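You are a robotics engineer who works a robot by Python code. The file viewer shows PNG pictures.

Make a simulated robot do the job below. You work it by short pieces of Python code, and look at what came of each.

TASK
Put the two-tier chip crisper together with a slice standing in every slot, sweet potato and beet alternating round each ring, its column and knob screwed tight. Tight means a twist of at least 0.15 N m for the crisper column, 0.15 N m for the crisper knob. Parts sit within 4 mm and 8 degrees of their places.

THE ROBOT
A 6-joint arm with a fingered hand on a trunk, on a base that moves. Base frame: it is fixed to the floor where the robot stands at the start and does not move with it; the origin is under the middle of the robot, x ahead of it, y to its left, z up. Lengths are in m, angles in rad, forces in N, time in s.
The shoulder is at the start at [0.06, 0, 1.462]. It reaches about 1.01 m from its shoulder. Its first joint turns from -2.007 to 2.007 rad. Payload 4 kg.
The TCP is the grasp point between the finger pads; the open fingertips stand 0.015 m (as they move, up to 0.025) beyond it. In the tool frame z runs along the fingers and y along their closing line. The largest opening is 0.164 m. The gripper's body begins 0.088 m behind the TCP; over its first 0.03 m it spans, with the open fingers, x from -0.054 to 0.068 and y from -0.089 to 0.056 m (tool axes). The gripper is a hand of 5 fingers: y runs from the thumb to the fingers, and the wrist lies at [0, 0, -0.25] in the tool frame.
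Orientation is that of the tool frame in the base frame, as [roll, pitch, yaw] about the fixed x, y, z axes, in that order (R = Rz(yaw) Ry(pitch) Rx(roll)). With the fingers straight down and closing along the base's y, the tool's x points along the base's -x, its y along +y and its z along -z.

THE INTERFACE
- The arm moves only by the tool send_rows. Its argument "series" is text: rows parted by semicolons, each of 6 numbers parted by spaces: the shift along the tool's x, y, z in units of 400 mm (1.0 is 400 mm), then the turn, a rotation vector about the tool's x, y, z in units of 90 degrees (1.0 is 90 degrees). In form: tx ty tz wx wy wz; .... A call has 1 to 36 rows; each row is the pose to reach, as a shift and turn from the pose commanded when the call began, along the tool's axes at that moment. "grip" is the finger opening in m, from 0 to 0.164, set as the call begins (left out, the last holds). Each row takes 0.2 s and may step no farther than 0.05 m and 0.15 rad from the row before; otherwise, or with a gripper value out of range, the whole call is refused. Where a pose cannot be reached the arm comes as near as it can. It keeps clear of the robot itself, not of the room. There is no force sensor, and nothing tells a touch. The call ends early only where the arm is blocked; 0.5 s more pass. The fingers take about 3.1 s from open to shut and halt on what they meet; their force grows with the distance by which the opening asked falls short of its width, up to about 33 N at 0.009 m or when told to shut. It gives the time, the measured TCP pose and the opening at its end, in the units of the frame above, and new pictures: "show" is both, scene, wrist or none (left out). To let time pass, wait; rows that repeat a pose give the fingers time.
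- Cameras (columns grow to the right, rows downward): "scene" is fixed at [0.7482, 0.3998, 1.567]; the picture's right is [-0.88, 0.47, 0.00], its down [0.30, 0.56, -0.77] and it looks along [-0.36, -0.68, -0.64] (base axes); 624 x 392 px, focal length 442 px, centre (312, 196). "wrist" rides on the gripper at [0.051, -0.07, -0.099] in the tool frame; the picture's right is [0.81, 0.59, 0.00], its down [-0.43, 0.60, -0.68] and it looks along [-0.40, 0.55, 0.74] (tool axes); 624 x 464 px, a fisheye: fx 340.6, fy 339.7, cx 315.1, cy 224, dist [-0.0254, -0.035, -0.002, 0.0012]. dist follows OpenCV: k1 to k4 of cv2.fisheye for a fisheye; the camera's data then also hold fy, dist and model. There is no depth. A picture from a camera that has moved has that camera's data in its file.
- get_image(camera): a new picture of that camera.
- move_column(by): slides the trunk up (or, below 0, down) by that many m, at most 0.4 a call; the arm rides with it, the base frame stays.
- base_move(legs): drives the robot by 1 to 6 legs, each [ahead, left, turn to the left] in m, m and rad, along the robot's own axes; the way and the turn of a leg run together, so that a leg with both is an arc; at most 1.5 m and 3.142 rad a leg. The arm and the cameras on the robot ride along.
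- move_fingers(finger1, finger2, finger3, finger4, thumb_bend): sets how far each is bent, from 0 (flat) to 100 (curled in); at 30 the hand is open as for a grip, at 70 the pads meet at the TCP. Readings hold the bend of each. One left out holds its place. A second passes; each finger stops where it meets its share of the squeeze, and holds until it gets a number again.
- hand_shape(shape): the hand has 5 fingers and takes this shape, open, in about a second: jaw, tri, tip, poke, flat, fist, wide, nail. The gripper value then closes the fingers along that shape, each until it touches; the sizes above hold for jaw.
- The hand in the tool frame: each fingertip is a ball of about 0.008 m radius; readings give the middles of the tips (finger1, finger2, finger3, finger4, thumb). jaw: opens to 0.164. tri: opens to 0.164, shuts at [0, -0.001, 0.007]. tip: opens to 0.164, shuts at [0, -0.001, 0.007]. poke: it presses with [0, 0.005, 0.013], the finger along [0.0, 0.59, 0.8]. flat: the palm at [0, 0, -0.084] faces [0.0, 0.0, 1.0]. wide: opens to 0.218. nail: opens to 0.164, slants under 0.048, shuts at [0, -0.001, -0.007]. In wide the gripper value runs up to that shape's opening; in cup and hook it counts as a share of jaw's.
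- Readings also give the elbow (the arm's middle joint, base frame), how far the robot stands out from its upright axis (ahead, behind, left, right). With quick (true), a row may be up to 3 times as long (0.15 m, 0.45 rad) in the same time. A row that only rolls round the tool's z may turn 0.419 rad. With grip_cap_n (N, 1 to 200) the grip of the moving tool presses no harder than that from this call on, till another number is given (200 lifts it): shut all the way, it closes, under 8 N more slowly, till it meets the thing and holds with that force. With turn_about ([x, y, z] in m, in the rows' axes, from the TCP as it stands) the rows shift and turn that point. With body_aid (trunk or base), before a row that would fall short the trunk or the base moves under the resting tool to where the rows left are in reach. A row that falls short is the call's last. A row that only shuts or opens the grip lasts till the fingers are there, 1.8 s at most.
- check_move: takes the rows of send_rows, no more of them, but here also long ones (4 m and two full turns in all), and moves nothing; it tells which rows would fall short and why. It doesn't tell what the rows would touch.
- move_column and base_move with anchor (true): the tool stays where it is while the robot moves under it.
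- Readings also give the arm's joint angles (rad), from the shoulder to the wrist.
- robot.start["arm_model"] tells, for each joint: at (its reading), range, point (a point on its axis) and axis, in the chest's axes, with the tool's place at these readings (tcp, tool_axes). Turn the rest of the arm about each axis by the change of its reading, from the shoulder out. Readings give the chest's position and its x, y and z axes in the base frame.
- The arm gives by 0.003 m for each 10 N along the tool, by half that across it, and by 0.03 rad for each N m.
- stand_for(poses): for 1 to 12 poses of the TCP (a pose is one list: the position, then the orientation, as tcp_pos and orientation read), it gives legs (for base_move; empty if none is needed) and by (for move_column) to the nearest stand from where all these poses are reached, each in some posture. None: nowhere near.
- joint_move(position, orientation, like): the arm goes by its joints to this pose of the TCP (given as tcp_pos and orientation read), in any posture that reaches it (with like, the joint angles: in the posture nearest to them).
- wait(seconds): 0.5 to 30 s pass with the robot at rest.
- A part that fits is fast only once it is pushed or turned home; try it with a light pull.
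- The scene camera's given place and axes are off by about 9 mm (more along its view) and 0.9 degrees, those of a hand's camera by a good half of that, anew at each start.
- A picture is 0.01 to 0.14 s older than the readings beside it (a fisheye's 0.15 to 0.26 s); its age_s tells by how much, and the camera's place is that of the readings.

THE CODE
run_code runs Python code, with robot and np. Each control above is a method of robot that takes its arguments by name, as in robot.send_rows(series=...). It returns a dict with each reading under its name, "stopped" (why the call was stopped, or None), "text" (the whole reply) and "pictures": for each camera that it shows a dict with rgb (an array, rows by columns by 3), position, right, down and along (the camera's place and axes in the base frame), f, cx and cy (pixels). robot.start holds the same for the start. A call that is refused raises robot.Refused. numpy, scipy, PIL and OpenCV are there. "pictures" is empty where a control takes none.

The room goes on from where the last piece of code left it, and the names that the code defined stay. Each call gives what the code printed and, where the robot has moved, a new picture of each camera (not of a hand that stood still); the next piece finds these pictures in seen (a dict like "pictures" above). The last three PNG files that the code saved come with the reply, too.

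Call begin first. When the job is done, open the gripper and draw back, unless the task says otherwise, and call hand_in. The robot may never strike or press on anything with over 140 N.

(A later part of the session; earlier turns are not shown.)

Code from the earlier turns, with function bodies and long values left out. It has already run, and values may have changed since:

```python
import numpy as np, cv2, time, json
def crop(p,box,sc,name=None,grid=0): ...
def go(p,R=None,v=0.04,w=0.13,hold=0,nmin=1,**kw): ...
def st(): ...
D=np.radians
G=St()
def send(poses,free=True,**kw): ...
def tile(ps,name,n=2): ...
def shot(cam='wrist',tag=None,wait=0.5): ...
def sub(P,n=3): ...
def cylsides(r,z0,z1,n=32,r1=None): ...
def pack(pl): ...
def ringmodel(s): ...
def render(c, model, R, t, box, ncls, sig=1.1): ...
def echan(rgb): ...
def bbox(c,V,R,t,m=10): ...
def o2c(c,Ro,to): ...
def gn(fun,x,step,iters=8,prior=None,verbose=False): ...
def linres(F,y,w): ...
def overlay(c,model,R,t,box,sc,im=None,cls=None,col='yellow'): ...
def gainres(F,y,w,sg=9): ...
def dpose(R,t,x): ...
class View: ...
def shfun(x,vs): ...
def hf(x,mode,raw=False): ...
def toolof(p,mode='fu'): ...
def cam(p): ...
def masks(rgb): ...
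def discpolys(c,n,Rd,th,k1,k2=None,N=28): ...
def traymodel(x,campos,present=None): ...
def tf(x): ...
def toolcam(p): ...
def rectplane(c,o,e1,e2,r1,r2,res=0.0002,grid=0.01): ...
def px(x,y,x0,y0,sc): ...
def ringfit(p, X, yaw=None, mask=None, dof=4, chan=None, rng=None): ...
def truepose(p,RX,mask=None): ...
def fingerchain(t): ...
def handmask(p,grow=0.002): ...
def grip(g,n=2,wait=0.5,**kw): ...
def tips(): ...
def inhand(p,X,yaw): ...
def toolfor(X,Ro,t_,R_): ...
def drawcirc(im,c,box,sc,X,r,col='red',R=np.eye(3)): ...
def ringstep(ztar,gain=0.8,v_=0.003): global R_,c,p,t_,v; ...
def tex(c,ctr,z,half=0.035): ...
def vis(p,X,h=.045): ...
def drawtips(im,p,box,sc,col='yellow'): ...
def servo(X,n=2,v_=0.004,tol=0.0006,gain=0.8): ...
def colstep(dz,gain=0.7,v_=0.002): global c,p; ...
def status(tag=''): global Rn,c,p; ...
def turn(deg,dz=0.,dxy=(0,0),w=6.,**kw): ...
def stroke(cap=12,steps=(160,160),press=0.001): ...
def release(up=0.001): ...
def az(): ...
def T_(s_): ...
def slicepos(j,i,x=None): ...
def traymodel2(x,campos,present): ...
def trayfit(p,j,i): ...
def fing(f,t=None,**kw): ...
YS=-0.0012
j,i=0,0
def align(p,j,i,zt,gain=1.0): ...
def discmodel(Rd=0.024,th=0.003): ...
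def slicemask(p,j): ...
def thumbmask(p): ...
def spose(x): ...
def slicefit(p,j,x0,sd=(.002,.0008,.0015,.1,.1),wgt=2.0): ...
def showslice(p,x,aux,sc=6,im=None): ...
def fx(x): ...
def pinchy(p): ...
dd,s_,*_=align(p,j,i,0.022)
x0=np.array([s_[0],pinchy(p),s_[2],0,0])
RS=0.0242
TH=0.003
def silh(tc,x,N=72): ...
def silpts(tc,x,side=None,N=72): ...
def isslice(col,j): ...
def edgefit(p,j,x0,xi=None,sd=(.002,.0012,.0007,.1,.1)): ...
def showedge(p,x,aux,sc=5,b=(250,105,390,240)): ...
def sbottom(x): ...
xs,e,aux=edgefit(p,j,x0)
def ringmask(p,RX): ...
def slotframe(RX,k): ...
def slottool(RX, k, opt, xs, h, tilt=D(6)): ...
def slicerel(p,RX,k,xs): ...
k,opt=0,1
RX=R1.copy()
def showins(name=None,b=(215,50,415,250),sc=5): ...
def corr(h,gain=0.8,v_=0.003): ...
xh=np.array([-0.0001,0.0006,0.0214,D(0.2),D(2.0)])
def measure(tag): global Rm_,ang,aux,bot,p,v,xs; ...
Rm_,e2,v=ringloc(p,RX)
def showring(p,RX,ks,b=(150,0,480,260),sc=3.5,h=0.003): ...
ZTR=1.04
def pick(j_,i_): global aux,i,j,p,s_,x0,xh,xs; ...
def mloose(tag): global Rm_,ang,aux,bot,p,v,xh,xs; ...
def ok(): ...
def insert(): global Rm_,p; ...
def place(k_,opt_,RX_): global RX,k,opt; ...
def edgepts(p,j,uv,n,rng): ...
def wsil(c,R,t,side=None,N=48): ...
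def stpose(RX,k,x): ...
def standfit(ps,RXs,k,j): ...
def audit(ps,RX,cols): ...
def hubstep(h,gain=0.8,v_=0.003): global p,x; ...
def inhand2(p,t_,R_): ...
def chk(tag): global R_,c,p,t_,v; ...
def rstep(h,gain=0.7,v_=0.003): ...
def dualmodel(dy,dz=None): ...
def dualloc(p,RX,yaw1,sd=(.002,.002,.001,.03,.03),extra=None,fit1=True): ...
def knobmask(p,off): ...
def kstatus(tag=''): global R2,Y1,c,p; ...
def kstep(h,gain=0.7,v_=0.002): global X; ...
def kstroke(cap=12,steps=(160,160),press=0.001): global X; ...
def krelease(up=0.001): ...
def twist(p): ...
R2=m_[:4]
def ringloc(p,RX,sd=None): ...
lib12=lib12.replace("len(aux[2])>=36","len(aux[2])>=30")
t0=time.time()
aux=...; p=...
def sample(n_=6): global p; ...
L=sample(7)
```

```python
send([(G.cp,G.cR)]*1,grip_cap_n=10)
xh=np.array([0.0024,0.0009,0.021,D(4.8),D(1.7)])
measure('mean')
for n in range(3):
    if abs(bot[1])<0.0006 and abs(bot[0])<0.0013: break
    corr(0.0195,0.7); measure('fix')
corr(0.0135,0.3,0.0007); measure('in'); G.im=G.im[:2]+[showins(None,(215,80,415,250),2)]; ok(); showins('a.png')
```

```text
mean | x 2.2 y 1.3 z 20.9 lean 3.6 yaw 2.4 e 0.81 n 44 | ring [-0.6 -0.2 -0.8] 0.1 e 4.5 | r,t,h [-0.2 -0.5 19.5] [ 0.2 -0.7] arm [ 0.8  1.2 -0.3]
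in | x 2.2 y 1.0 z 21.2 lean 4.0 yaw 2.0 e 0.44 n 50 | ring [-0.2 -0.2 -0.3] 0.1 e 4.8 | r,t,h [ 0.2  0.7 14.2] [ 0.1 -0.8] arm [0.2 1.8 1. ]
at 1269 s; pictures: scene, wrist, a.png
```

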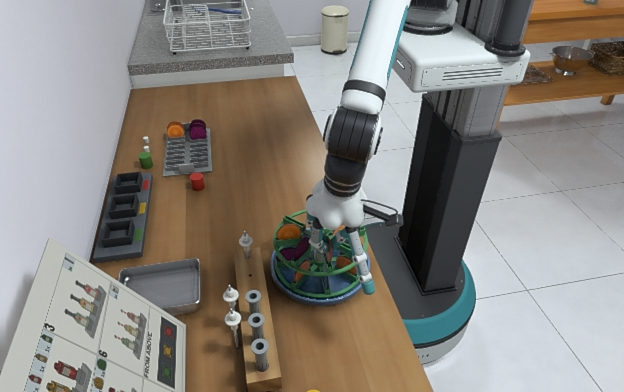

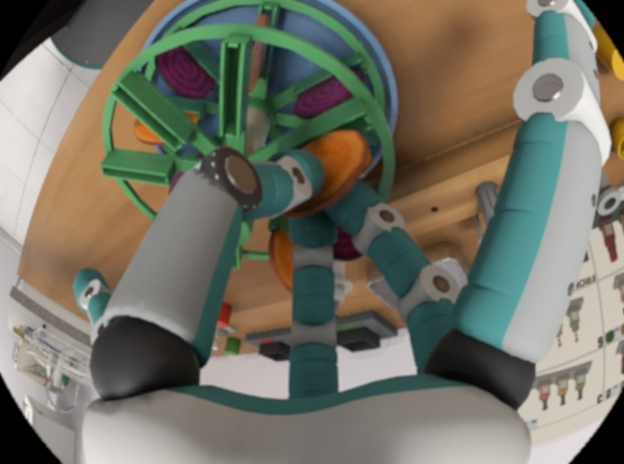

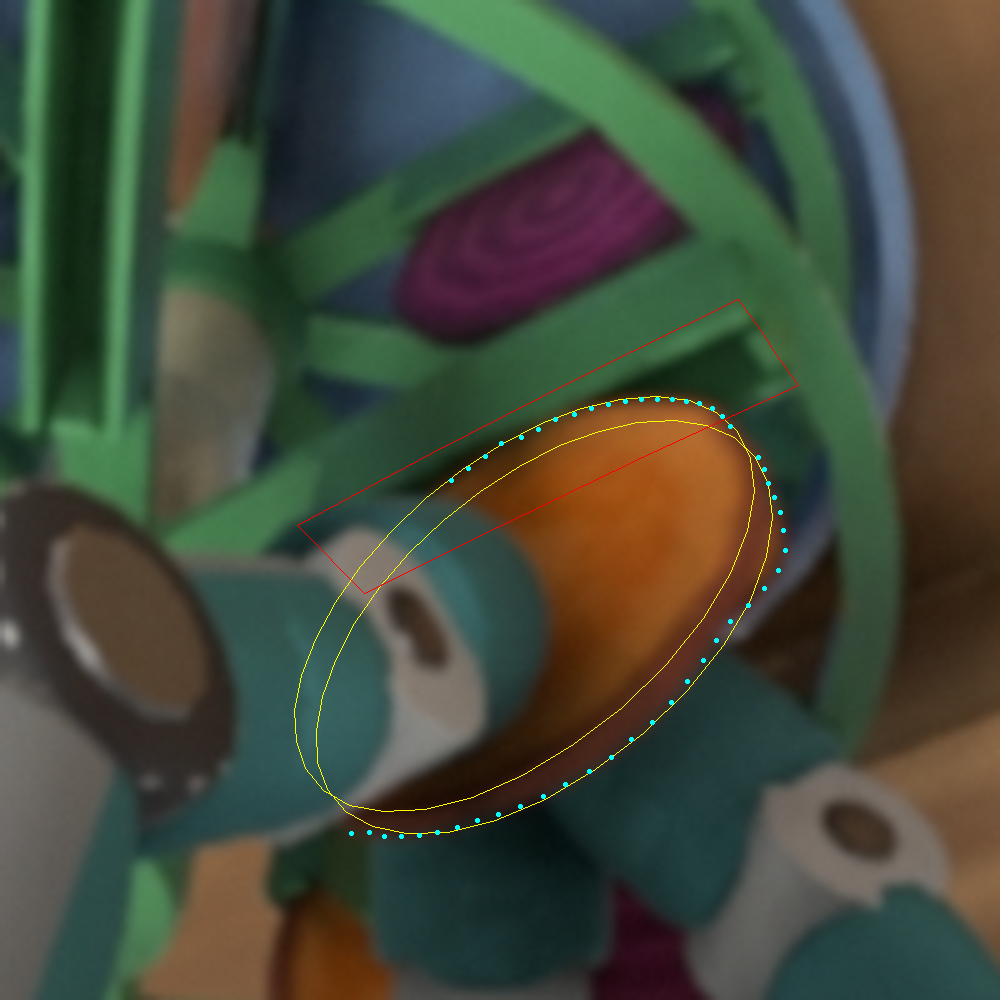

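```python
def finish():
    global p,Rm_
    corr(0.0034,0.5); measure('down'); ok()
    if bot[2]>0.0044: corr(0.0032,0.3); measure('down2'); ok()
    fing(65.5,65)
    go(G.cp+[0,0,0.02],v=0.005); go(G.cp+[0,0,0.045],v=0.015); p=shot(); Rm_,e2,v=ringloc(p,RX)
    G.im.append(showring(p,Rm_,[k],(215,20,415,190) if opt>0 else (215,50,415,220),2))
corr(0.009,0.5,0.0012); measure('in2'); ok(); finish(); tile(G.im,'a.png',2); st()
```

```text
in2 | x 2.2 y 0.9 z 21.6 lean 4.3 yaw 2.5 e 0.58 n 37 | ring [-0.3 -0.  -0.1] 0.1 e 4.9 | r,t,h [ 0.8 -0.4  8.4] [ 0.2 -0.7] arm [1.2 2.4 0.7]
down | x 2.3 y 0.8 z 20.6 lean 4.6 yaw 1.6 e 0.43 n 30 | ring [-0.9  0.1 -0.5] 0.1 e 4.8 | r,t,h [-0.5  0.3  3. ] [ 0.2 -0.7] arm [-0.1  1.8 -0.2]
t 1277.6 p [ 0.4501 -0.0981  1.0392] phi -15.7 e_mm [0.9 3.  1.9] e_deg [-0.1  -0.06 -0.34] gap 0.106 q [-1.02  0.89  0.    1.29 -0.16  1.05  1.09]
at 1278 s; pictures: scene, wrist, a.png
```

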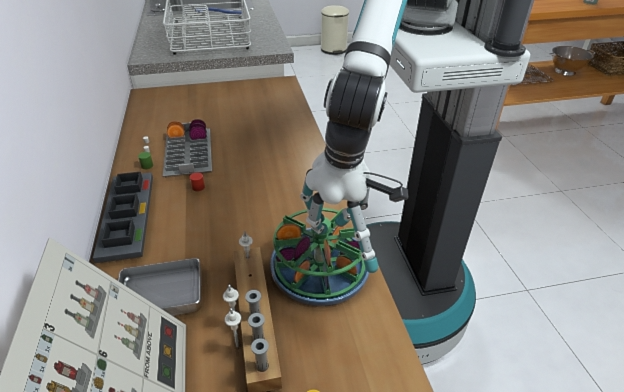

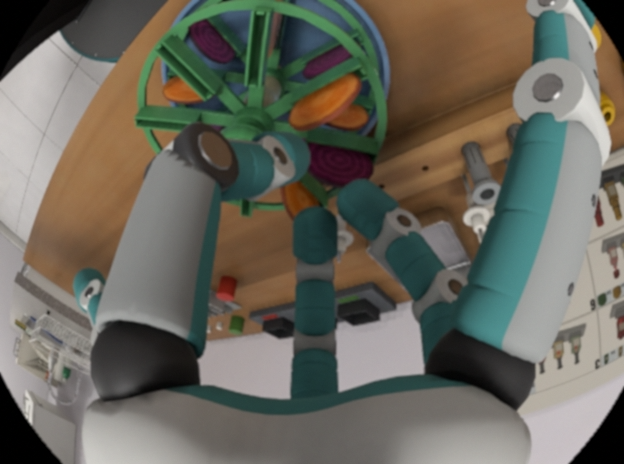

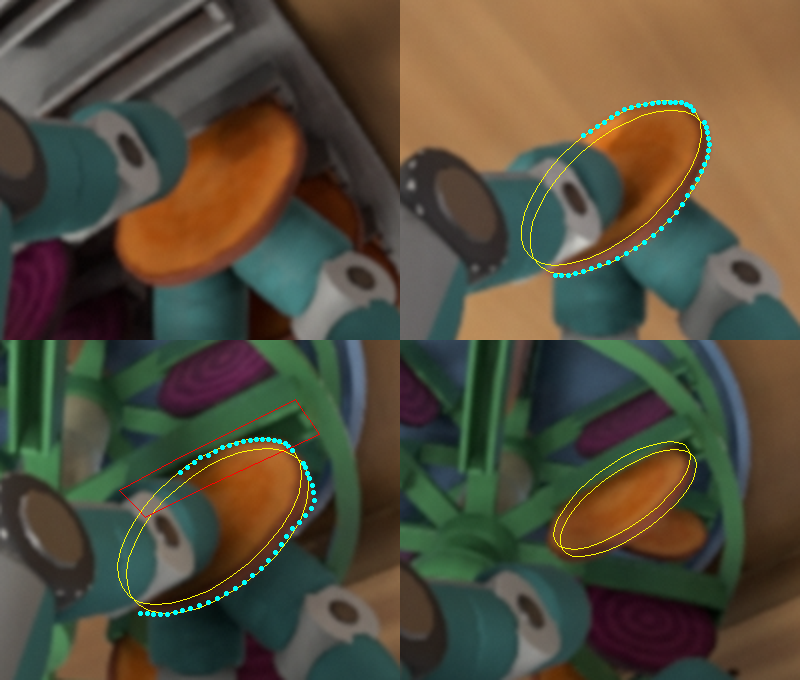

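```python
def msample(n_):
    global p,aux
    L=[]
    for n in range(n_):
        p=shot(); x_,e,aux=edgefit(p,j,np.array([x0[0],pinchy(p),x0[2],0,0]),xh)
        if e<0.7 and len(aux[2])>=30: L.append(x_)
    return L
def insert():
    global xh,xs
    L=msample(3)
    if len(L)<2 or np.ptp([sbottom(q)[1] for q in L])>0.0008: L+=msample(6)
    assert len(L)>=2,'no fit'
    bs=np.array([sbottom(q)[1] for q in L]); xh=np.mean(L,0); print('hover mean',fx(xh),'foot',(bs*1000).round(1))
    assert np.ptp(bs)<0.0055,'swings too far'
    measure('hover'); ok(); G.im.append(showedge(p,xs,aux,2,(215,80,415,250)))
    for n in range(5):
        if abs(ang[0])>2.2 or abs(ang[1])>2.2:
            P,R=slottool(RX,k,opt,xh,0.021,D(8)); go(P-(cam(p)['P']-G.cp),R,v=0.003,w=0.02)
        elif abs(bot[1])<0.0007 and abs(bot[0])<0.0013: break
        else: corr(0.020,0.7)
        measure('fix'); ok()
    assert abs(bot[1])<0.0013,'not lined up'
    corr(0.012,0.4,0.001); measure('in'); ok(); G.im.append(showins(None,(215,80,415,250),2))
    assert abs(xs[3]-xh[3])<D(4),'tipped'
    finish()
t0=time.time(); pick(0,5); place(3,1,R2); tile(G.im,'a.png',3); print(time.time()-t0); st()
```

```text
tray [-0.9  0.3] e 0.108 slice in tool [-0.6  1.5 44.2]
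tray [-0.5  0.2] e 0.116 slice in tool [ 0.2 -0.3 37.7]
tray [-0.2  0.4] e 0.110 slice in tool [-0.6 -1.9 41.1]
tray [-0.3  0.6] e 0.135 slice in tool [ 0.5 -1.9 20.6]
tray [-0.3  0.5] e 0.109 slice in tool [ 0.5 -1.9 20.6]
in hand x 0.5 y 1.4 z 20.6 lean 0.0 yaw 0.0 -> x 0.2 y 1.3 z 20.3 lean 5.0 yaw -1.6 e 0.44 n 49 tips [[6.5, 9.4, 7.7], [-7.3, 8.9, 7.4], [-0.2, -6.4, 5.8]] [-15. -18.]
hover mean x -0.1 y 0.0 z 20.5 lean 6.4 yaw -0.6 foot [-6.6 -1.6 -5.2 -2.4 -8.2 -3.3 -4.1 -4.1 -2.2]
Traceback (most recent call last):
  File "code104", line 27, in <module>
    t0=time.time(); pick(0,5); place(3,1,R2); tile(G.im,'a.png',3); print(time.time()-t0); st()
                               ~~~~~^^^^^^^^
  File "code104", line 15, in insert
    assert np.ptp(bs)<0.0055,'swings too far'
           ^^^^^^^^^^^^^^^^^
AssertionError: swings too far
at 1314 s; pictures: scene, wrist
```

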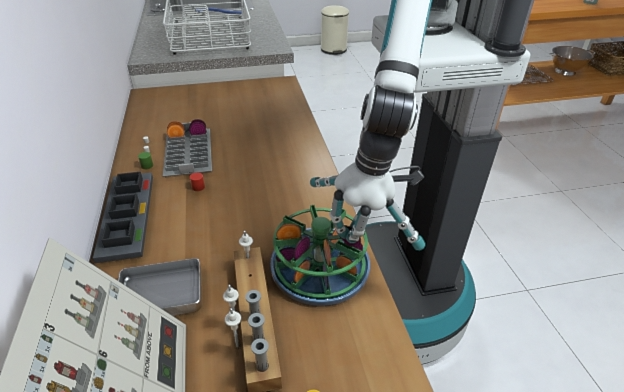

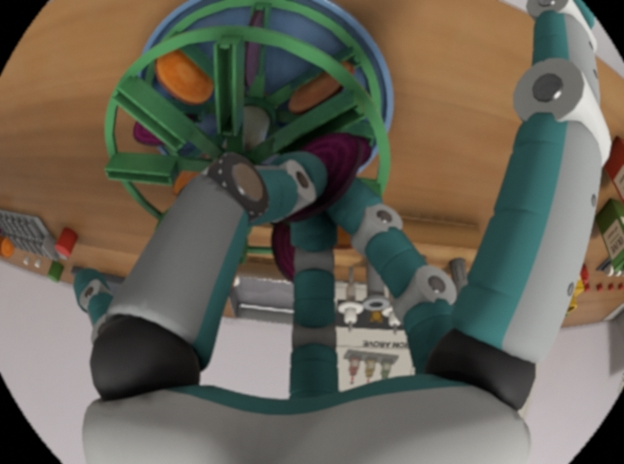

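```python
import inspect
import dis
L=sample(8)
xs,e,aux=edgefit(p,j,np.array([x0[0],pinchy(p),x0[2],0,0]),xh)
Rm_,e2,v=ringloc(p,RX)
showins('a.png',(195,30,435,260),4)
print(G.r.keys()); print({k_:v_ for k_,v_ in G.r.items() if k_ not in('pictures','text')})
```

```text
1314.8 x -0.4 y 0.3 z 20.4 lean 7.1 yaw -0.7 e 0.32 [-0.4 -4.3 44.3] [[6.1, 8.2, 8.1], [-7.2, 7.7, 8.3], [0.1, -7.4, 5.4]]
1315.3 x -0.2 y 0.8 z 20.6 lean 3.6 yaw 0.2 e 0.36 [-0.2 -1.5 44.7] [[6.3, 8.6, 8.2], [-6.6, 8.5, 8.9], [0.5, -6.1, 5.4]]
1315.8 x 0.1 y 0.3 z 20.2 lean 3.6 yaw -0.4 e 0.36 [ 0.1 -2.  44.3] [[6.1, 6.6, 7.6], [-6.9, 6.5, 7.3], [0.1, -8.4, 6.2]]
1316.3 x 0.0 y 0.2 z 20.6 lean 4.4 yaw -0.9 e 0.33 [-0.  -2.7 44.6] [[6.3, 7.5, 6.7], [-7.3, 8.8, 8.3], [-0.4, -6.4, 6.9]]
1316.8 x -0.1 y 0.9 z 20.5 lean 1.1 yaw -1.5 e 0.37 [-0.1  0.2 44.7] [[5.9, 8.2, 7.1], [-5.5, 8.8, 6.8], [0.3, -7.3, 5.8]]
1317.7 x -0.3 y 0.5 z 20.6 lean 2.0 yaw 0.4 e 0.48 [-0.3 -0.8 44.8] [[5.6, 9.8, 6.5], [-6.3, 8.8, 7.3], [0.1, -7.3, 7.2]]
1318.2 x 0.1 y 0.1 z 20.4 lean 0.2 yaw 0.3 e 0.39 [ 0.1 -0.1 44.6] [[4.8, 7.7, 7.1], [-7.1, 8.1, 7.0], [-0.5, -8.7, 5.8]]
1318.8 x -0.5 y 0.4 z 20.5 lean 5.0 yaw 1.2 e 0.41 [-0.5 -2.9 44.6] [[4.8, 7.7, 7.1], [-7.1, 8.1, 7.0], [-0.5, -7.0, 6.8]]
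dict_keys(['stopped', 'text', 'time_s', 'tcp_pos', 'orientation', 'finger_gap', 'shape', 'bend', 'fingertips', 'joint angles', 'elbow', 'trunk travel left (down, up)', 'robot x, y, heading', 'stands out', 'chest position', 'chest axes', 'pictures'])
{'stopped': None, 'time_s': 1318.8, 'tcp_pos': [0.3985, -0.1025, 0.991], 'orientation': [3.049, 0.136, 2.028], 'finger_gap': 0.1082, 'shape': 'fingers', 'bend': [0.0, 69.0, 68.0, 0.0, 70.0], 'fingertips': [[0.1173, -0.0379, -0.0151], [0.0048, 0.0077, 0.0071], [-0.0071, 0.0081, 0.007], [-0.1183, -0.0384, -0.0183], [-0.0005, -0.007, 0.0068]], 'joint angles': [-1.075, 0.798, 0.0, 1.602, -0.243, 0.71, 0.513], 'elbow': [0.1493, -0.3008, 1.5127], 'trunk travel left (down, up)': [-0.82, 0.17], 'robot x, y, heading': [-0.1061, -0.4835, -0.282], 'stands out': [0.437, 0.339, 0.579, 0.308], 'chest position': [-0.1031, -0.4783, 1.2922], 'chest axes': [[0.9604, -0.2785, -0.0008], [0.2785, 0.9604, -0.0029], [0.0016, 0.0026, 1.0]]}
at 1319 s; pictures: scene, wrist, a.png
```

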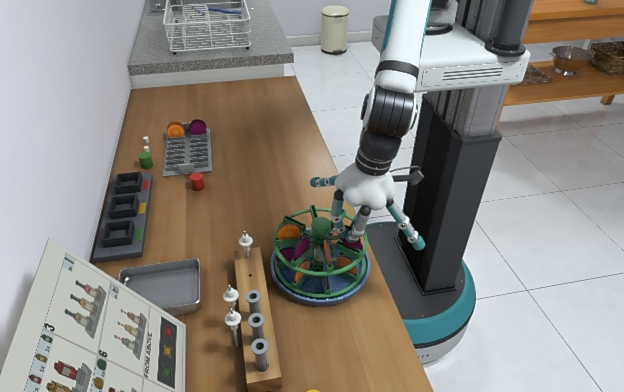

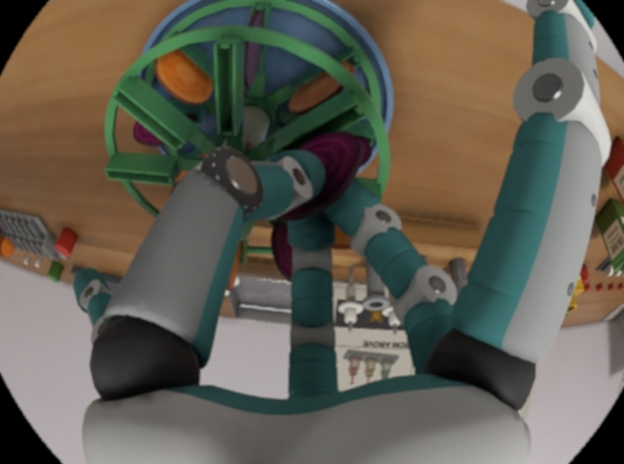

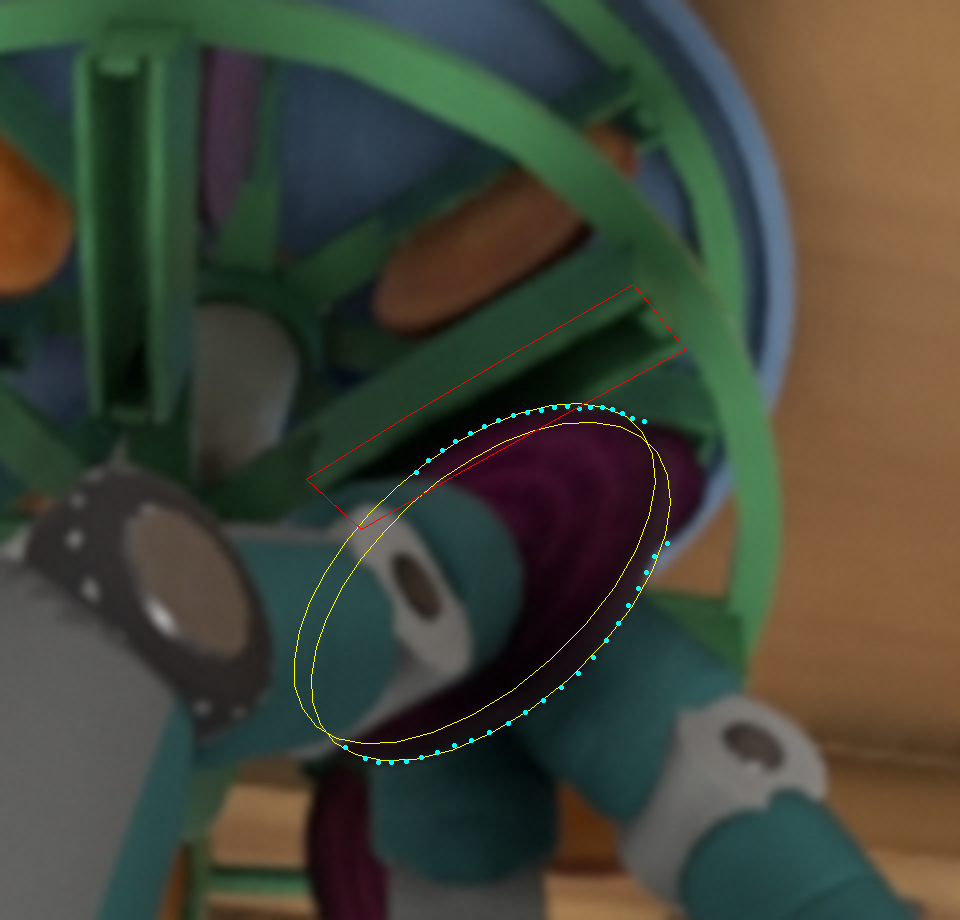

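```python
print(TH,RS)
fing(70.2); print(G.r['bend'])
L=sample(8)
```

```text
0.003 0.0242
[0.0, 68.0, 68.0, 0.0, 70.0]
1320.6 x -0.0 y -1.4 z 20.4 lean 2.5 yaw -1.6 e 0.30 [-0.1 -3.  44.5] [[5.6, 7.0, 7.6], [-7.1, 8.1, 7.8], [0.5, -10.0, 6.4]]
1321.2 x 0.2 y -0.0 z 20.7 lean 3.1 yaw -1.5 e 0.36 [ 0.2 -2.1 44.9] [[6.7, 9.3, 8.1], [-7.6, 9.8, 8.1], [0.5, -7.6, 7.0]]
1321.7 x 0.3 y -1.6 z 20.2 lean 0.3 yaw -1.3 e 0.31 [ 0.3 -1.8 44.4] [[6.3, 7.1, 7.1], [-7.1, 7.0, 7.6], [0.0, -11.0, 6.6]]
1322.3 x 0.3 y -0.3 z 20.8 lean 4.1 yaw -0.2 e 0.36 [ 0.3 -3.  44.9] [[6.8, 8.7, 8.5], [-7.5, 9.1, 8.6], [0.2, -6.9, 6.9]]
1322.8 x 0.5 y -1.7 z 20.4 lean -1.7 yaw -1.3 e 0.30 [ 0.5 -0.7 44.6] [[6.6, 6.4, 7.4], [-5.7, 7.7, 6.7], [0.5, -10.2, 7.0]]
1324.0 x 0.2 y -0.4 z 20.6 lean 3.0 yaw -1.0 e 0.34 [ 0.2 -2.4 44.7] [[5.8, 8.2, 7.7], [-6.7, 7.9, 8.2], [0.7, -8.3, 7.2]]
1324.7 x -0.0 y -0.1 z 20.6 lean 4.3 yaw -0.4 e 0.37 [-0.  -2.9 44.7] [[6.8, 8.9, 7.2], [-7.1, 9.0, 7.8], [-0.6, -7.3, 7.6]]
1325.2 x 0.3 y -1.6 z 20.5 lean -1.9 yaw -1.7 e 0.28 [ 0.3 -0.3 44.6] [[6.2, 7.2, 7.7], [-7.3, 8.2, 8.2], [0.0, -10.1, 7.1]]
at 1326 s; pictures: scene, wrist
```

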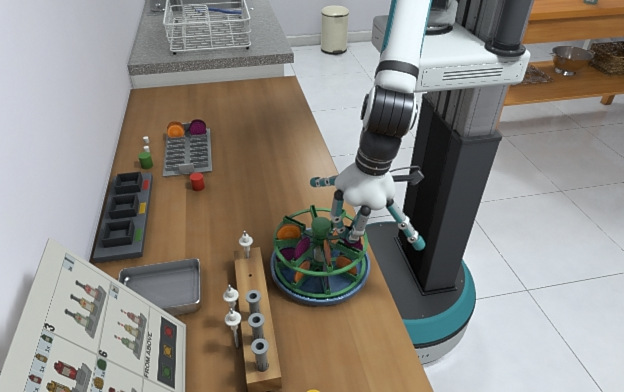

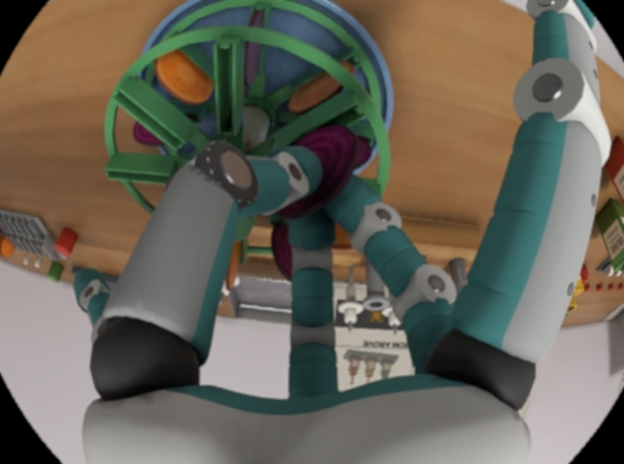

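```python
L2=np.array(msample(6)); print([round(sbottom(q)[1]*1e3,1) for q in L2])
xh=np.vstack([L,L2]).mean(0); print(fx(xh),sbottom(xh))
measure('hover'); ok()
for n in range(5):
    if abs(ang[0])>2.2 or abs(ang[1])>2.2:
        P,R=slottool(RX,k,opt,xh,0.021,D(8)); go(P-(cam(p)['P']-G.cp),R,v=0.003,w=0.02)
    elif abs(bot[1])<0.0005 and abs(bot[0])<0.0013: break
    else: corr(0.020,0.7)
    measure('fix'); ok()
L3=np.array(msample(6)); print([round(sbottom(q)[1]*1e3,1) for q in L3], fx(L3.mean(0)))
measure('fix');showins('a.png',(195,30,435,260),4)
```

```text
[np.float64(-2.3), np.float64(-3.6), np.float64(0.5), np.float64(-0.5), np.float64(-2.3), np.float64(-0.4)]
x 0.4 y -1.0 z 20.6 lean 1.1 yaw -1.0 [ 0.0004 -0.0018  0.0448]
hover | x 1.1 y -1.0 z 20.0 lean 1.4 yaw -0.8 e 0.31 n 37 | ring [0.  0.5 0. ] 0.2 e 3.6 | r,t,h [ 1.  -1.1 21.4] [-3.9 -0.4] arm [0.3 1.4 0.3]
fix | x 0.1 y -1.1 z 22.2 lean 1.0 yaw -0.4 e 0.47 n 24 | ring [ 0.7  0.7 -0.4] 0.1 e 3.9 | r,t,h [-0.1 -1.9 21.6] [-0.1 -0.4] arm [2.6 2.8 0.5]
fix | x 0.9 y -1.1 z 20.2 lean 1.4 yaw -0.5 e 0.34 n 36 | ring [-0.3  0.5  0.2] 0.2 e 3.7 | r,t,h [-0.3 -1.  20.1] [-0.  -0.3] arm [2.1 2.5 1.2]
fix | x 1.1 y -1.2 z 19.8 lean 2.1 yaw -0.9 e 0.67 n 40 | ring [-0.4 -0.8 -0.6] 0.2 e 3.9 | r,t,h [ 0.8  0.4 19.9] [-0.1 -0.4] arm [0.9 1.8 0.3]
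[np.float64(-4.6), np.float64(-0.8), np.float64(-1.3), np.float64(-2.9), np.float64(-2.0), np.float64(-2.8)] x 0.9 y -1.3 z 20.8 lean 1.6 yaw -0.1
fix | x 0.0 y -1.3 z 22.0 lean 1.4 yaw -1.2 e 0.34 n 40 | ring [-0.4 -0.8 -0.6] 0.1 e 4.0 | r,t,h [ 0.8  0.4 19.9] [-0.1 -0.4] arm [0.9 1.8 0.3]
at 1344 s; pictures: scene, wrist, a.png
```

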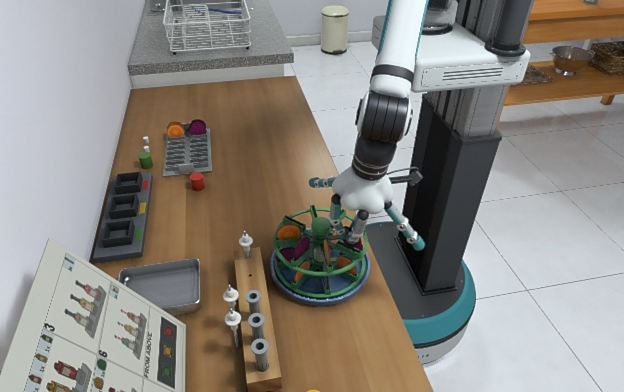

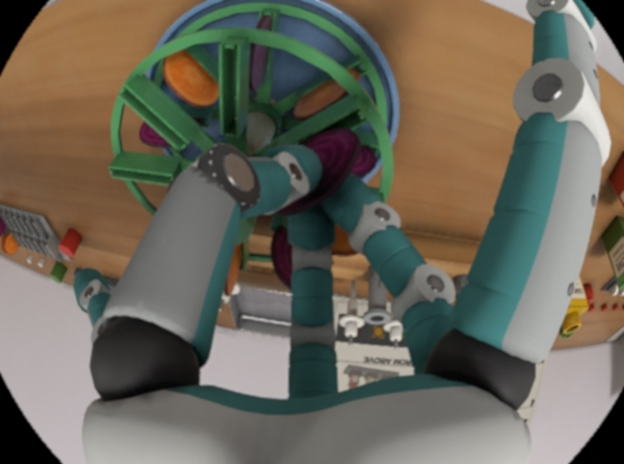

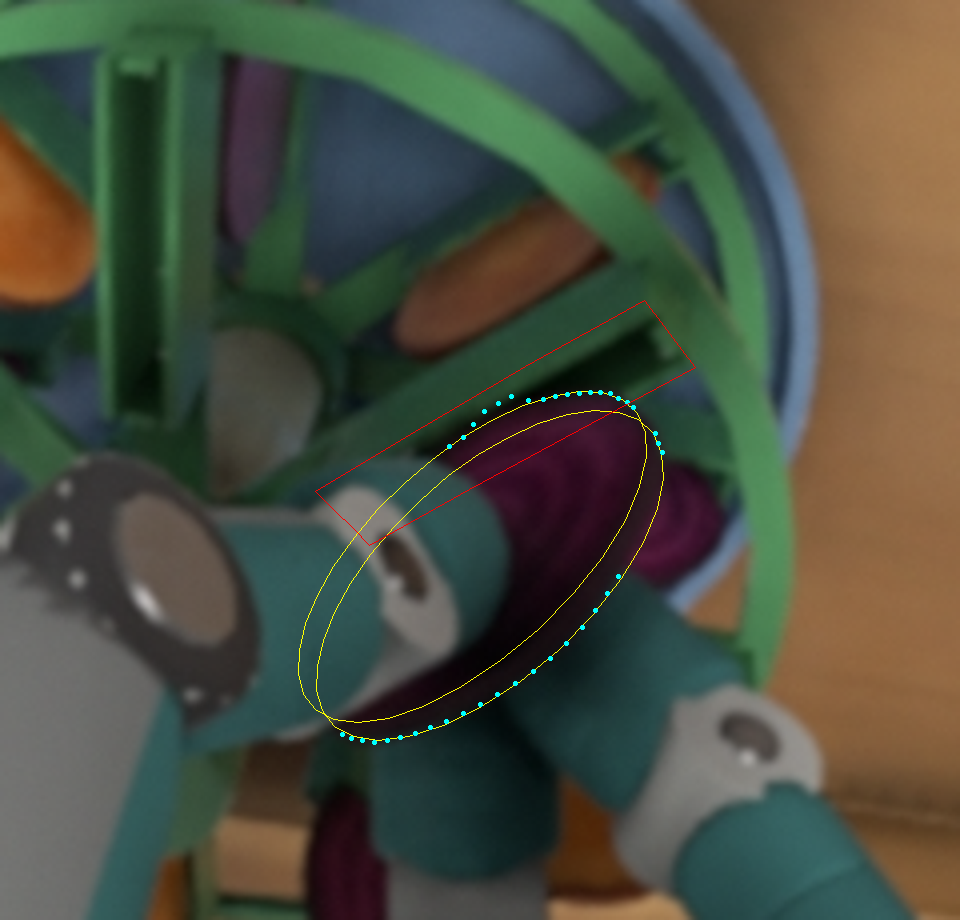

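```python
corr(0.0135,0.3,0.0007); measure('in'); ims=[showins(None,(195,30,435,260),3)]
L3=np.array(msample(4)); print([(round(sbottom(q)[1]*1e3,1),fx(q)) for q in L3])
measure('in'); ims.append(showins(None,(195,30,435,260),3)); tile(ims,'a.png',2)
```

```text
in | x 1.6 y -0.8 z 20.5 lean 0.9 yaw 0.1 e 0.39 n 29 | ring [ 0.5  0.3 -0.2] 0.2 e 3.9 | r,t,h [-0.   1.8 12.6] [-0.1 -0.4] arm [ 0.6  1.5 -0.2]
[(np.float64(0.2), 'x 1.5 y -1.3 z 21.1 lean -2.2 yaw -0.9'), (np.float64(0.1), 'x 1.3 y -2.6 z 20.9 lean -4.1 yaw -0.1'), (np.float64(0.1), 'x 1.6 y -1.2 z 21.0 lean -1.9 yaw -1.5'), (np.float64(0.0), 'x 1.6 y -1.4 z 20.7 lean -2.1 yaw -0.3')]
in | x 1.5 y -0.9 z 21.4 lean 0.9 yaw 0.0 e 0.46 n 29 | ring [ 0.5  0.3 -0.3] 0.3 e 3.9 | r,t,h [-0.   1.8 12.5] [-0.1 -0.4] arm [ 0.6  1.5 -0.3]
at 1350 s; pictures: scene, wrist, a.png
```

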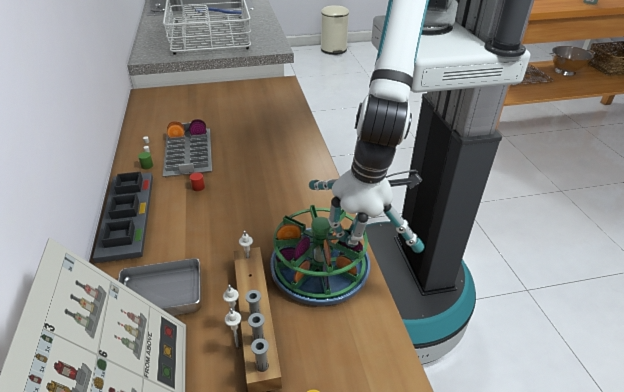

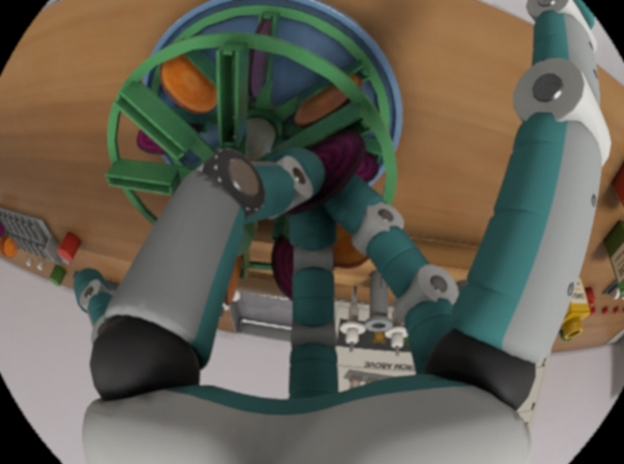

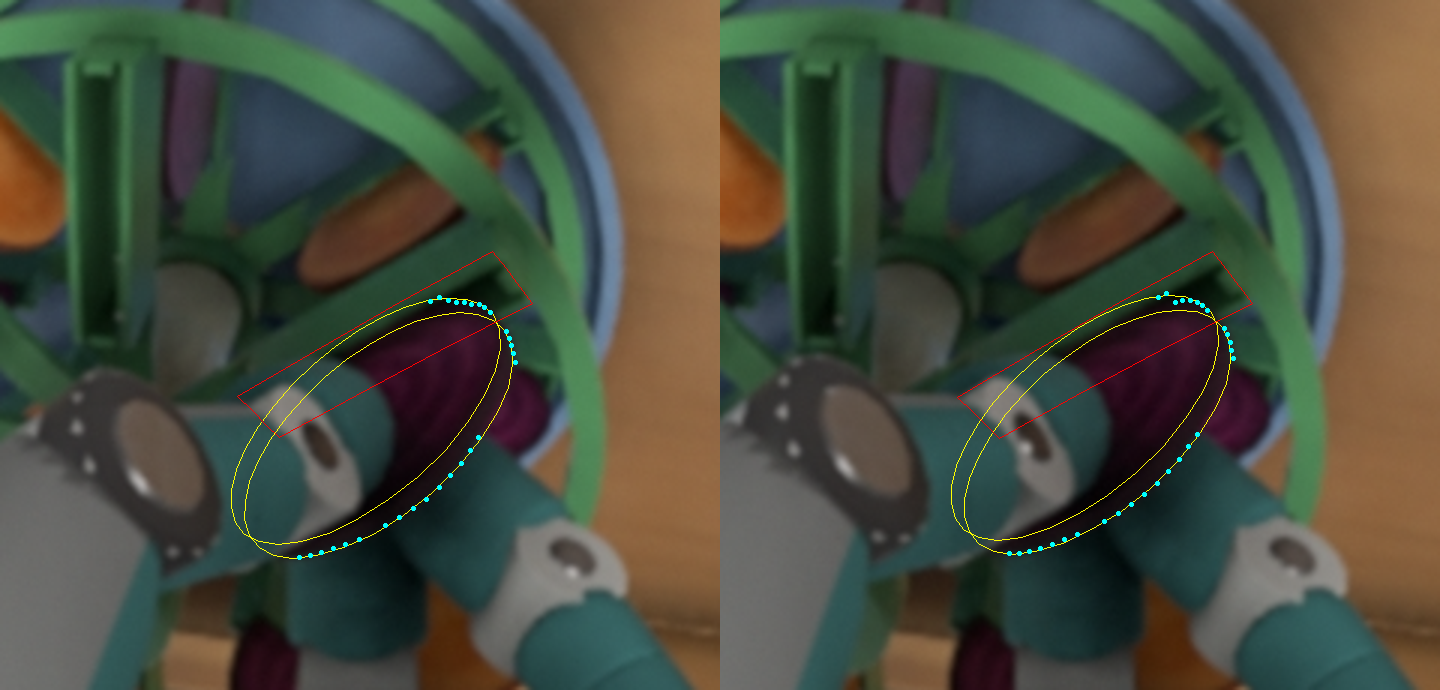

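```python
corr(0.008,0.6,0.0012); measure('in'); ok(); G.im=[showins(None,(215,80,415,250),2)]
assert abs(xs[2]-xh[2])<0.002
finish(); tile(G.im,'a.png',3)
```

```text
in | x 1.0 y -1.2 z 22.2 lean 1.1 yaw -1.0 e 0.28 n 31 | ring [-0.1  0.2 -0.5] 0.2 e 3.8 | r,t,h [ 0.  -0.5  8. ] [-0.1 -0.5] arm [ 1.1  2.  -0.6]
down | x 1.3 y -1.0 z 20.3 lean 1.1 yaw -0.7 e 0.42 n 27 | ring [ 0.5 -0.2 -0.4] 0.2 e 3.7 | r,t,h [-0.4  0.2  4.9] [-0.1 -0.4] arm [1.5 1.1 1.1]
down2 | x 1.3 y -0.9 z 19.5 lean 1.2 yaw -0.7 e 0.29 n 27 | ring [ 0.  -0.4 -0.3] 0.3 e 3.6 | r,t,h [0.1 0.3 4.6] [-0.1 -0.5] arm [0.7 1.2 2.6]
at 1359 s; pictures: scene, wrist, a.png
```

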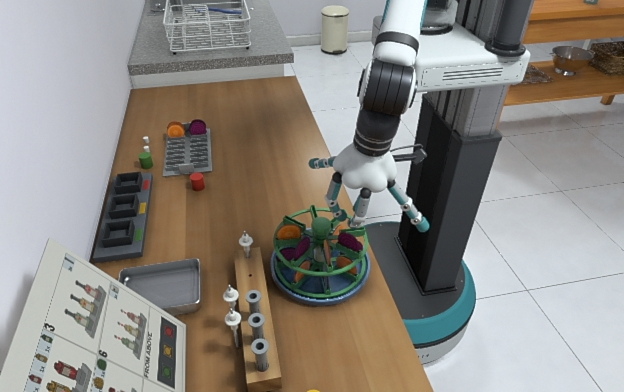

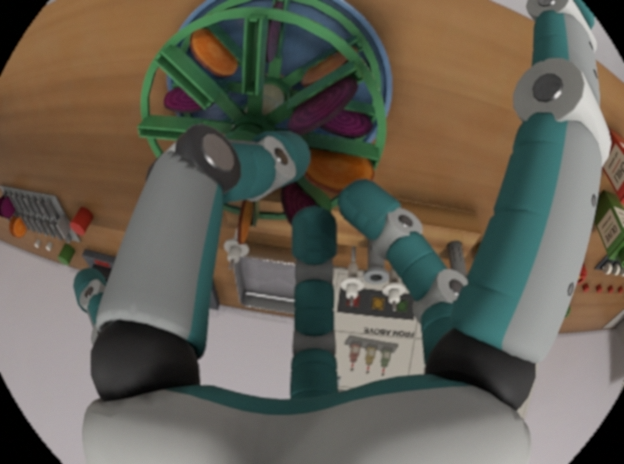

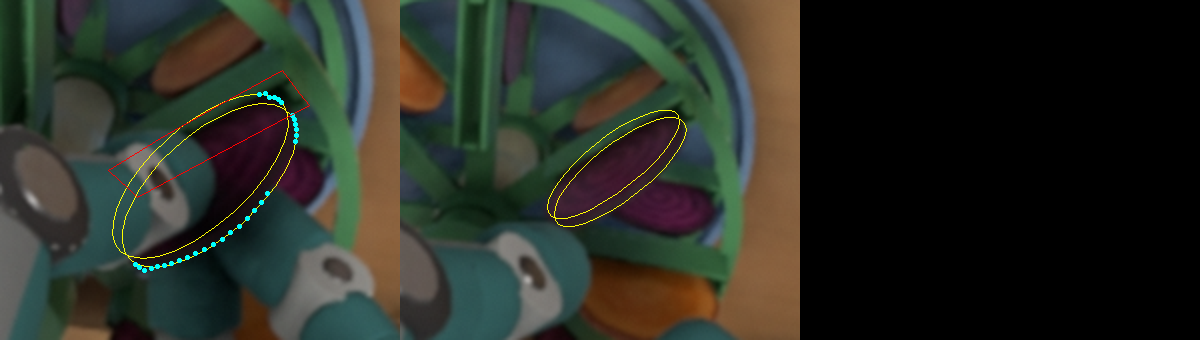

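```python
pick(1,6); tile(G.im,'a.png',3)
L=np.array(msample(4)); print([(round(sbottom(q)[1]*1e3,1),fx(q)) for q in L])
```

```text
tray [-1.2  1.1] e 0.101 slice in tool [-0.1 -1.  43.7]
tray [-0.9  1.1] e 0.102 slice in tool [-0.9 -0.9 40.4]
tray [-1.  1.] e 0.111 slice in tool [ 0.8  0.9 21.6]
Traceback (most recent call last):
  File "code113", line 1, in <module>
    pick(1,6); tile(G.im,'a.png',3)
    ~~~~^^^^^
AssertionError: not down
at 1372 s; pictures: scene, wrist
```

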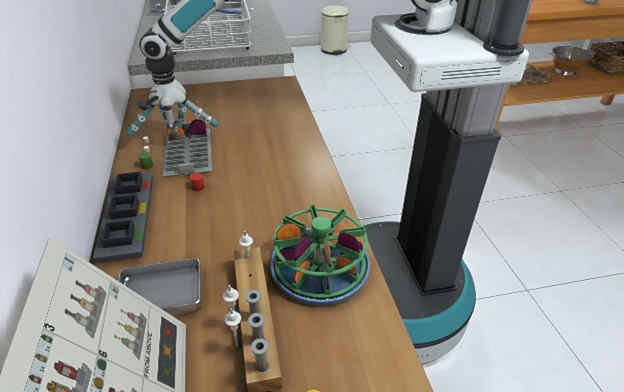

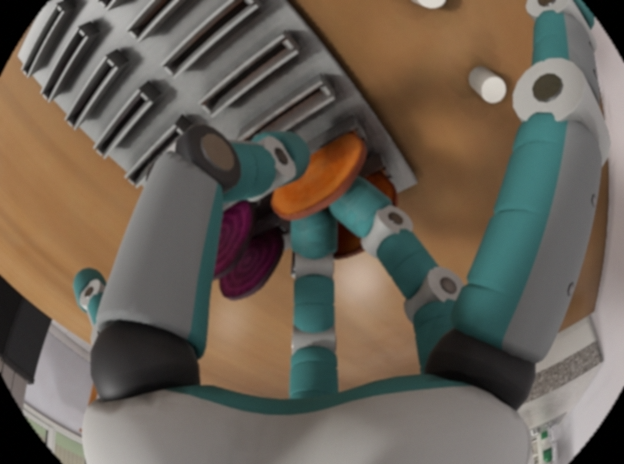

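```python
print(YS,s_,(cam(p)['P']-G.cp)*1000)
go(G.cp+cam(p)['R']@np.array([s_[0]*.5,(s_[1]-YS)*.7,0]),v=0.002)
p=shot(); dd,s_,d_,e=align(p,j,i,0.0215,0.7); crop(p,(215,80,415,250),4,'a.png'); print((cam(p)['P']-G.cp)*1000, p['tips']*1000)
```

```text
-0.0012 [0.0008 0.0009 0.0216] [-0.6533  3.3595 -0.6792]
tray [-0.6  0.3] e 0.108 slice in tool [ 0.6 -1.2 20.3]
[-0.6198  2.1178 -1.8858] [[ 117.3  -37.9  -15.1]
 [   8.    11.     6.4]
 [  -8.9   12.1    6.7]
 [-118.3  -38.4  -18.3]
 [  -0.5  -18.9    6.7]]
at 1373 s; pictures: scene, wrist, a.png
```

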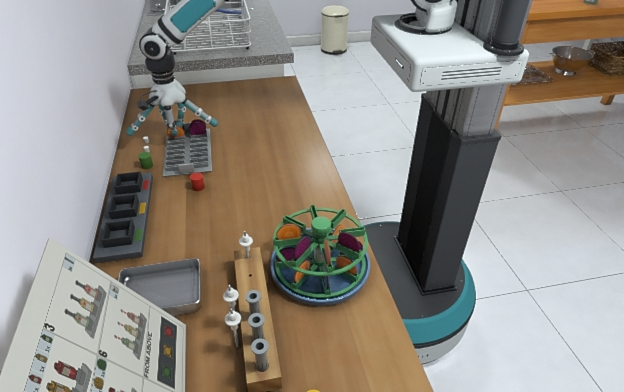

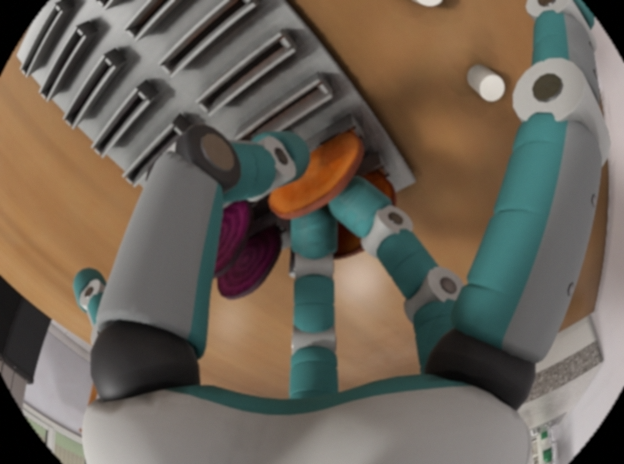

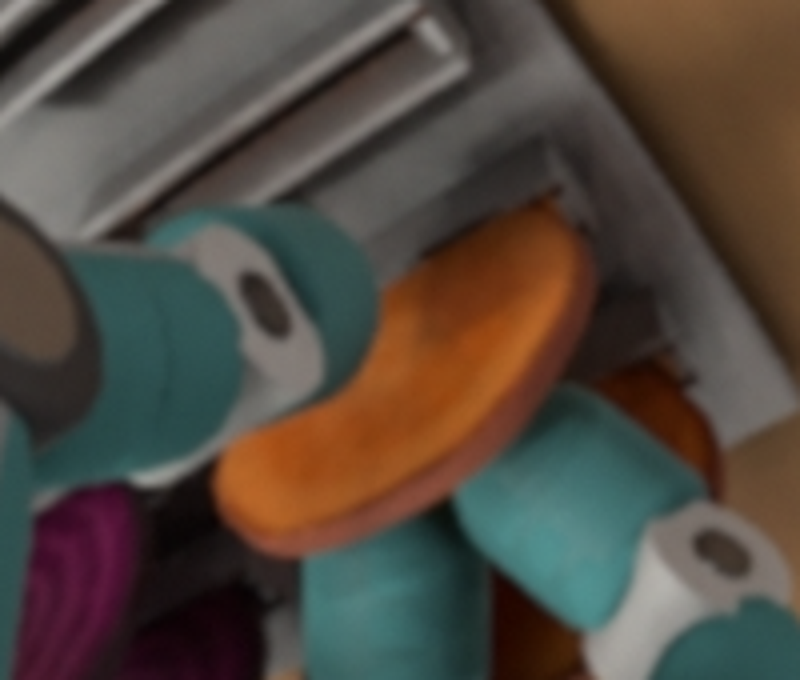

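```python
def pick2():
    global p,xh,xs,aux,s_,x0
    fing(67.5,67); fing(71); p=shot(); dd,s_,d_,e=align(p,j,i,0.0215)
    go(G.cp+[0,0,0.015],v=0.003); go(G.cp+[0,0,0.04],v=0.012); G.present.discard((j,i))
    go([G.cp[0],G.cp[1],1.0],v=0.025)
    go([0.50,-0.42,ZTR],v=0.035); p=shot()
    x0=np.array([s_[0],pinchy(p),s_[2],0,0]); xh,e,aux=edgefit(p,j,x0); xs=xh.copy()
    print('in hand',fx(x0),'->',fx(xh),'e %.2f n %d'%(e,len(aux[2])),'tips',(p['tips'][[1,2,4]]*1000).round(1).tolist(),(p['tips'][[0,3],2]*1000).round(0)); G.im.append(showedge(p,xh,aux,2,(215,80,415,250)))
    assert e<0.8 and len(aux[2])>25 and abs(xh[3])<D(11) and abs(xh[4])<D(8),'bad hold'
go(G.cp+[0,0,0.001],v=0.002)
pick2(); tile(G.im,'a.png',3)
L=np.array(msample(4)); print([(round(sbottom(q)[1]*1e3,1),fx(q)) for q in L])
```

```text
tray [-0.3  0.9] e 0.094 slice in tool [ 0.1  0.1 21.8]
in hand x 0.1 y 0.4 z 21.8 lean 0.0 yaw 0.0 -> x 0.7 y 1.1 z 21.3 lean 5.6 yaw -2.3 e 0.37 n 50 tips [[7.4, 8.3, 8.0], [-5.1, 7.8, 6.5], [-0.2, -7.2, 6.8]] [-15. -18.]
[(np.float64(-2.2), 'x 0.6 y 0.3 z 21.4 lean 3.7 yaw -2.1'), (np.float64(-1.9), 'x 0.7 y 1.0 z 21.4 lean 4.2 yaw -2.3'), (np.float64(-2.9), 'x 0.6 y 0.6 z 21.2 lean 5.1 yaw -2.0'), (np.float64(-2.4), 'x 0.7 y 1.0 z 21.2 lean 5.1 yaw -2.3')]
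at 1387 s; pictures: scene, wrist, a.png
```

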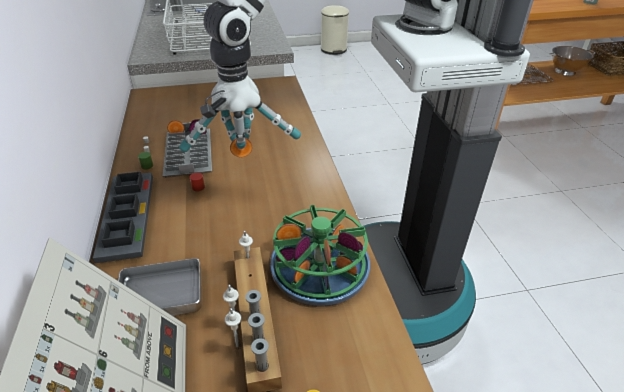

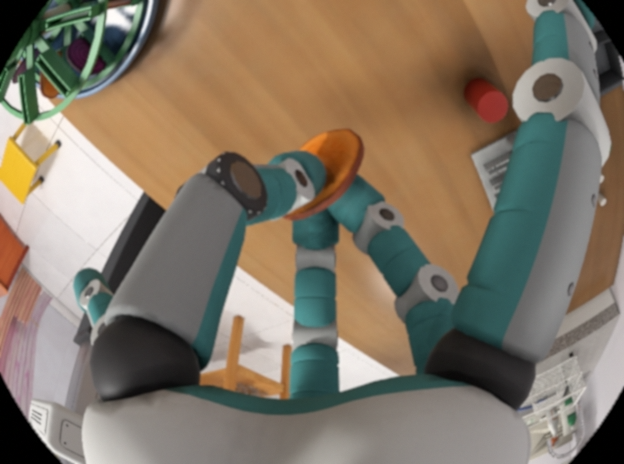

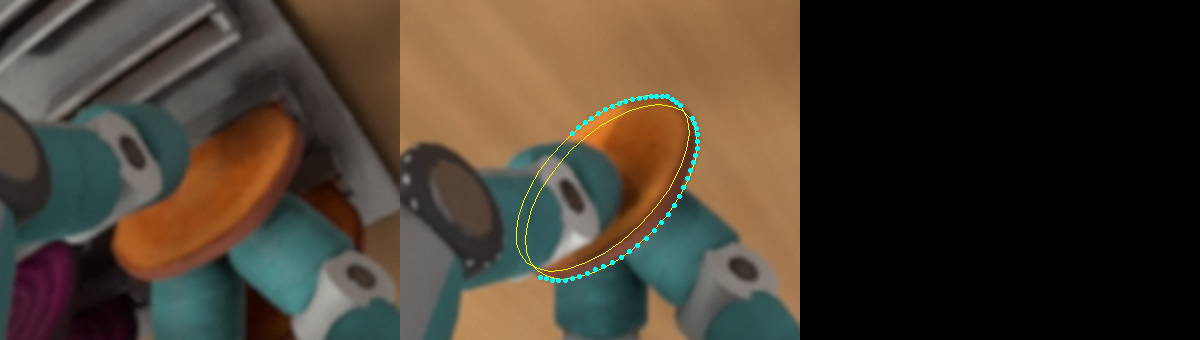

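```python
xh=L.mean(0); G.im=[]
try:
    place(4,1,R2)
finally:
    if G.im: tile(G.im,'a.png',3)
```

```text
hover mean x 0.4 y 1.6 z 21.4 lean 6.7 yaw -0.8 foot [-2.9 -3.  -3. ]
hover | x 0.5 y 1.4 z 21.2 lean 6.8 yaw -0.9 e 0.44 n 43 | ring [ 0.8  0.7 -1.1] 0.1 e 3.4 | r,t,h [-0.6 -2.4 21.7] [ 1.7 -1.9] arm [ 2.  3. -1.]
fix | x 0.4 y 1.4 z 21.2 lean 7.0 yaw -0.7 e 0.41 n 42 | ring [ 0.1  0.6 -0.4] 0.2 e 3.4 | r,t,h [-0.7 -0.6 20.5] [ 1.7 -1.9] arm [1.7 2.6 0.2]
in | x 0.8 y 1.4 z 21.1 lean 6.8 yaw -1.2 e 0.48 n 43 | ring [-0.7  1.  -0.2] 0.2 e 3.6 | r,t,h [-0.2 -0.3 10.8] [ 1.7 -1.9] arm [ 0.7  3.  -0.7]
down | x 0.7 y 1.4 z 21.2 lean 6.6 yaw -1.0 e 0.49 n 28 | ring [-0.1  0.4  0.3] 0.2 e 3.7 | r,t,h [-0.8  0.4  4.8] [ 1.7 -1.9] arm [1.8 1.7 1.2]
down2 | x 0.6 y 1.4 z 21.1 lean 6.6 yaw -1.1 e 0.46 n 27 | ring [-0.9  1.  -0.4] 0.1 e 3.6 | r,t,h [-0.2  1.   3. ] [ 1.7 -1.9] arm [0.5 1.7 0.3]
at 1410 s; pictures: scene, wrist, a.png
```

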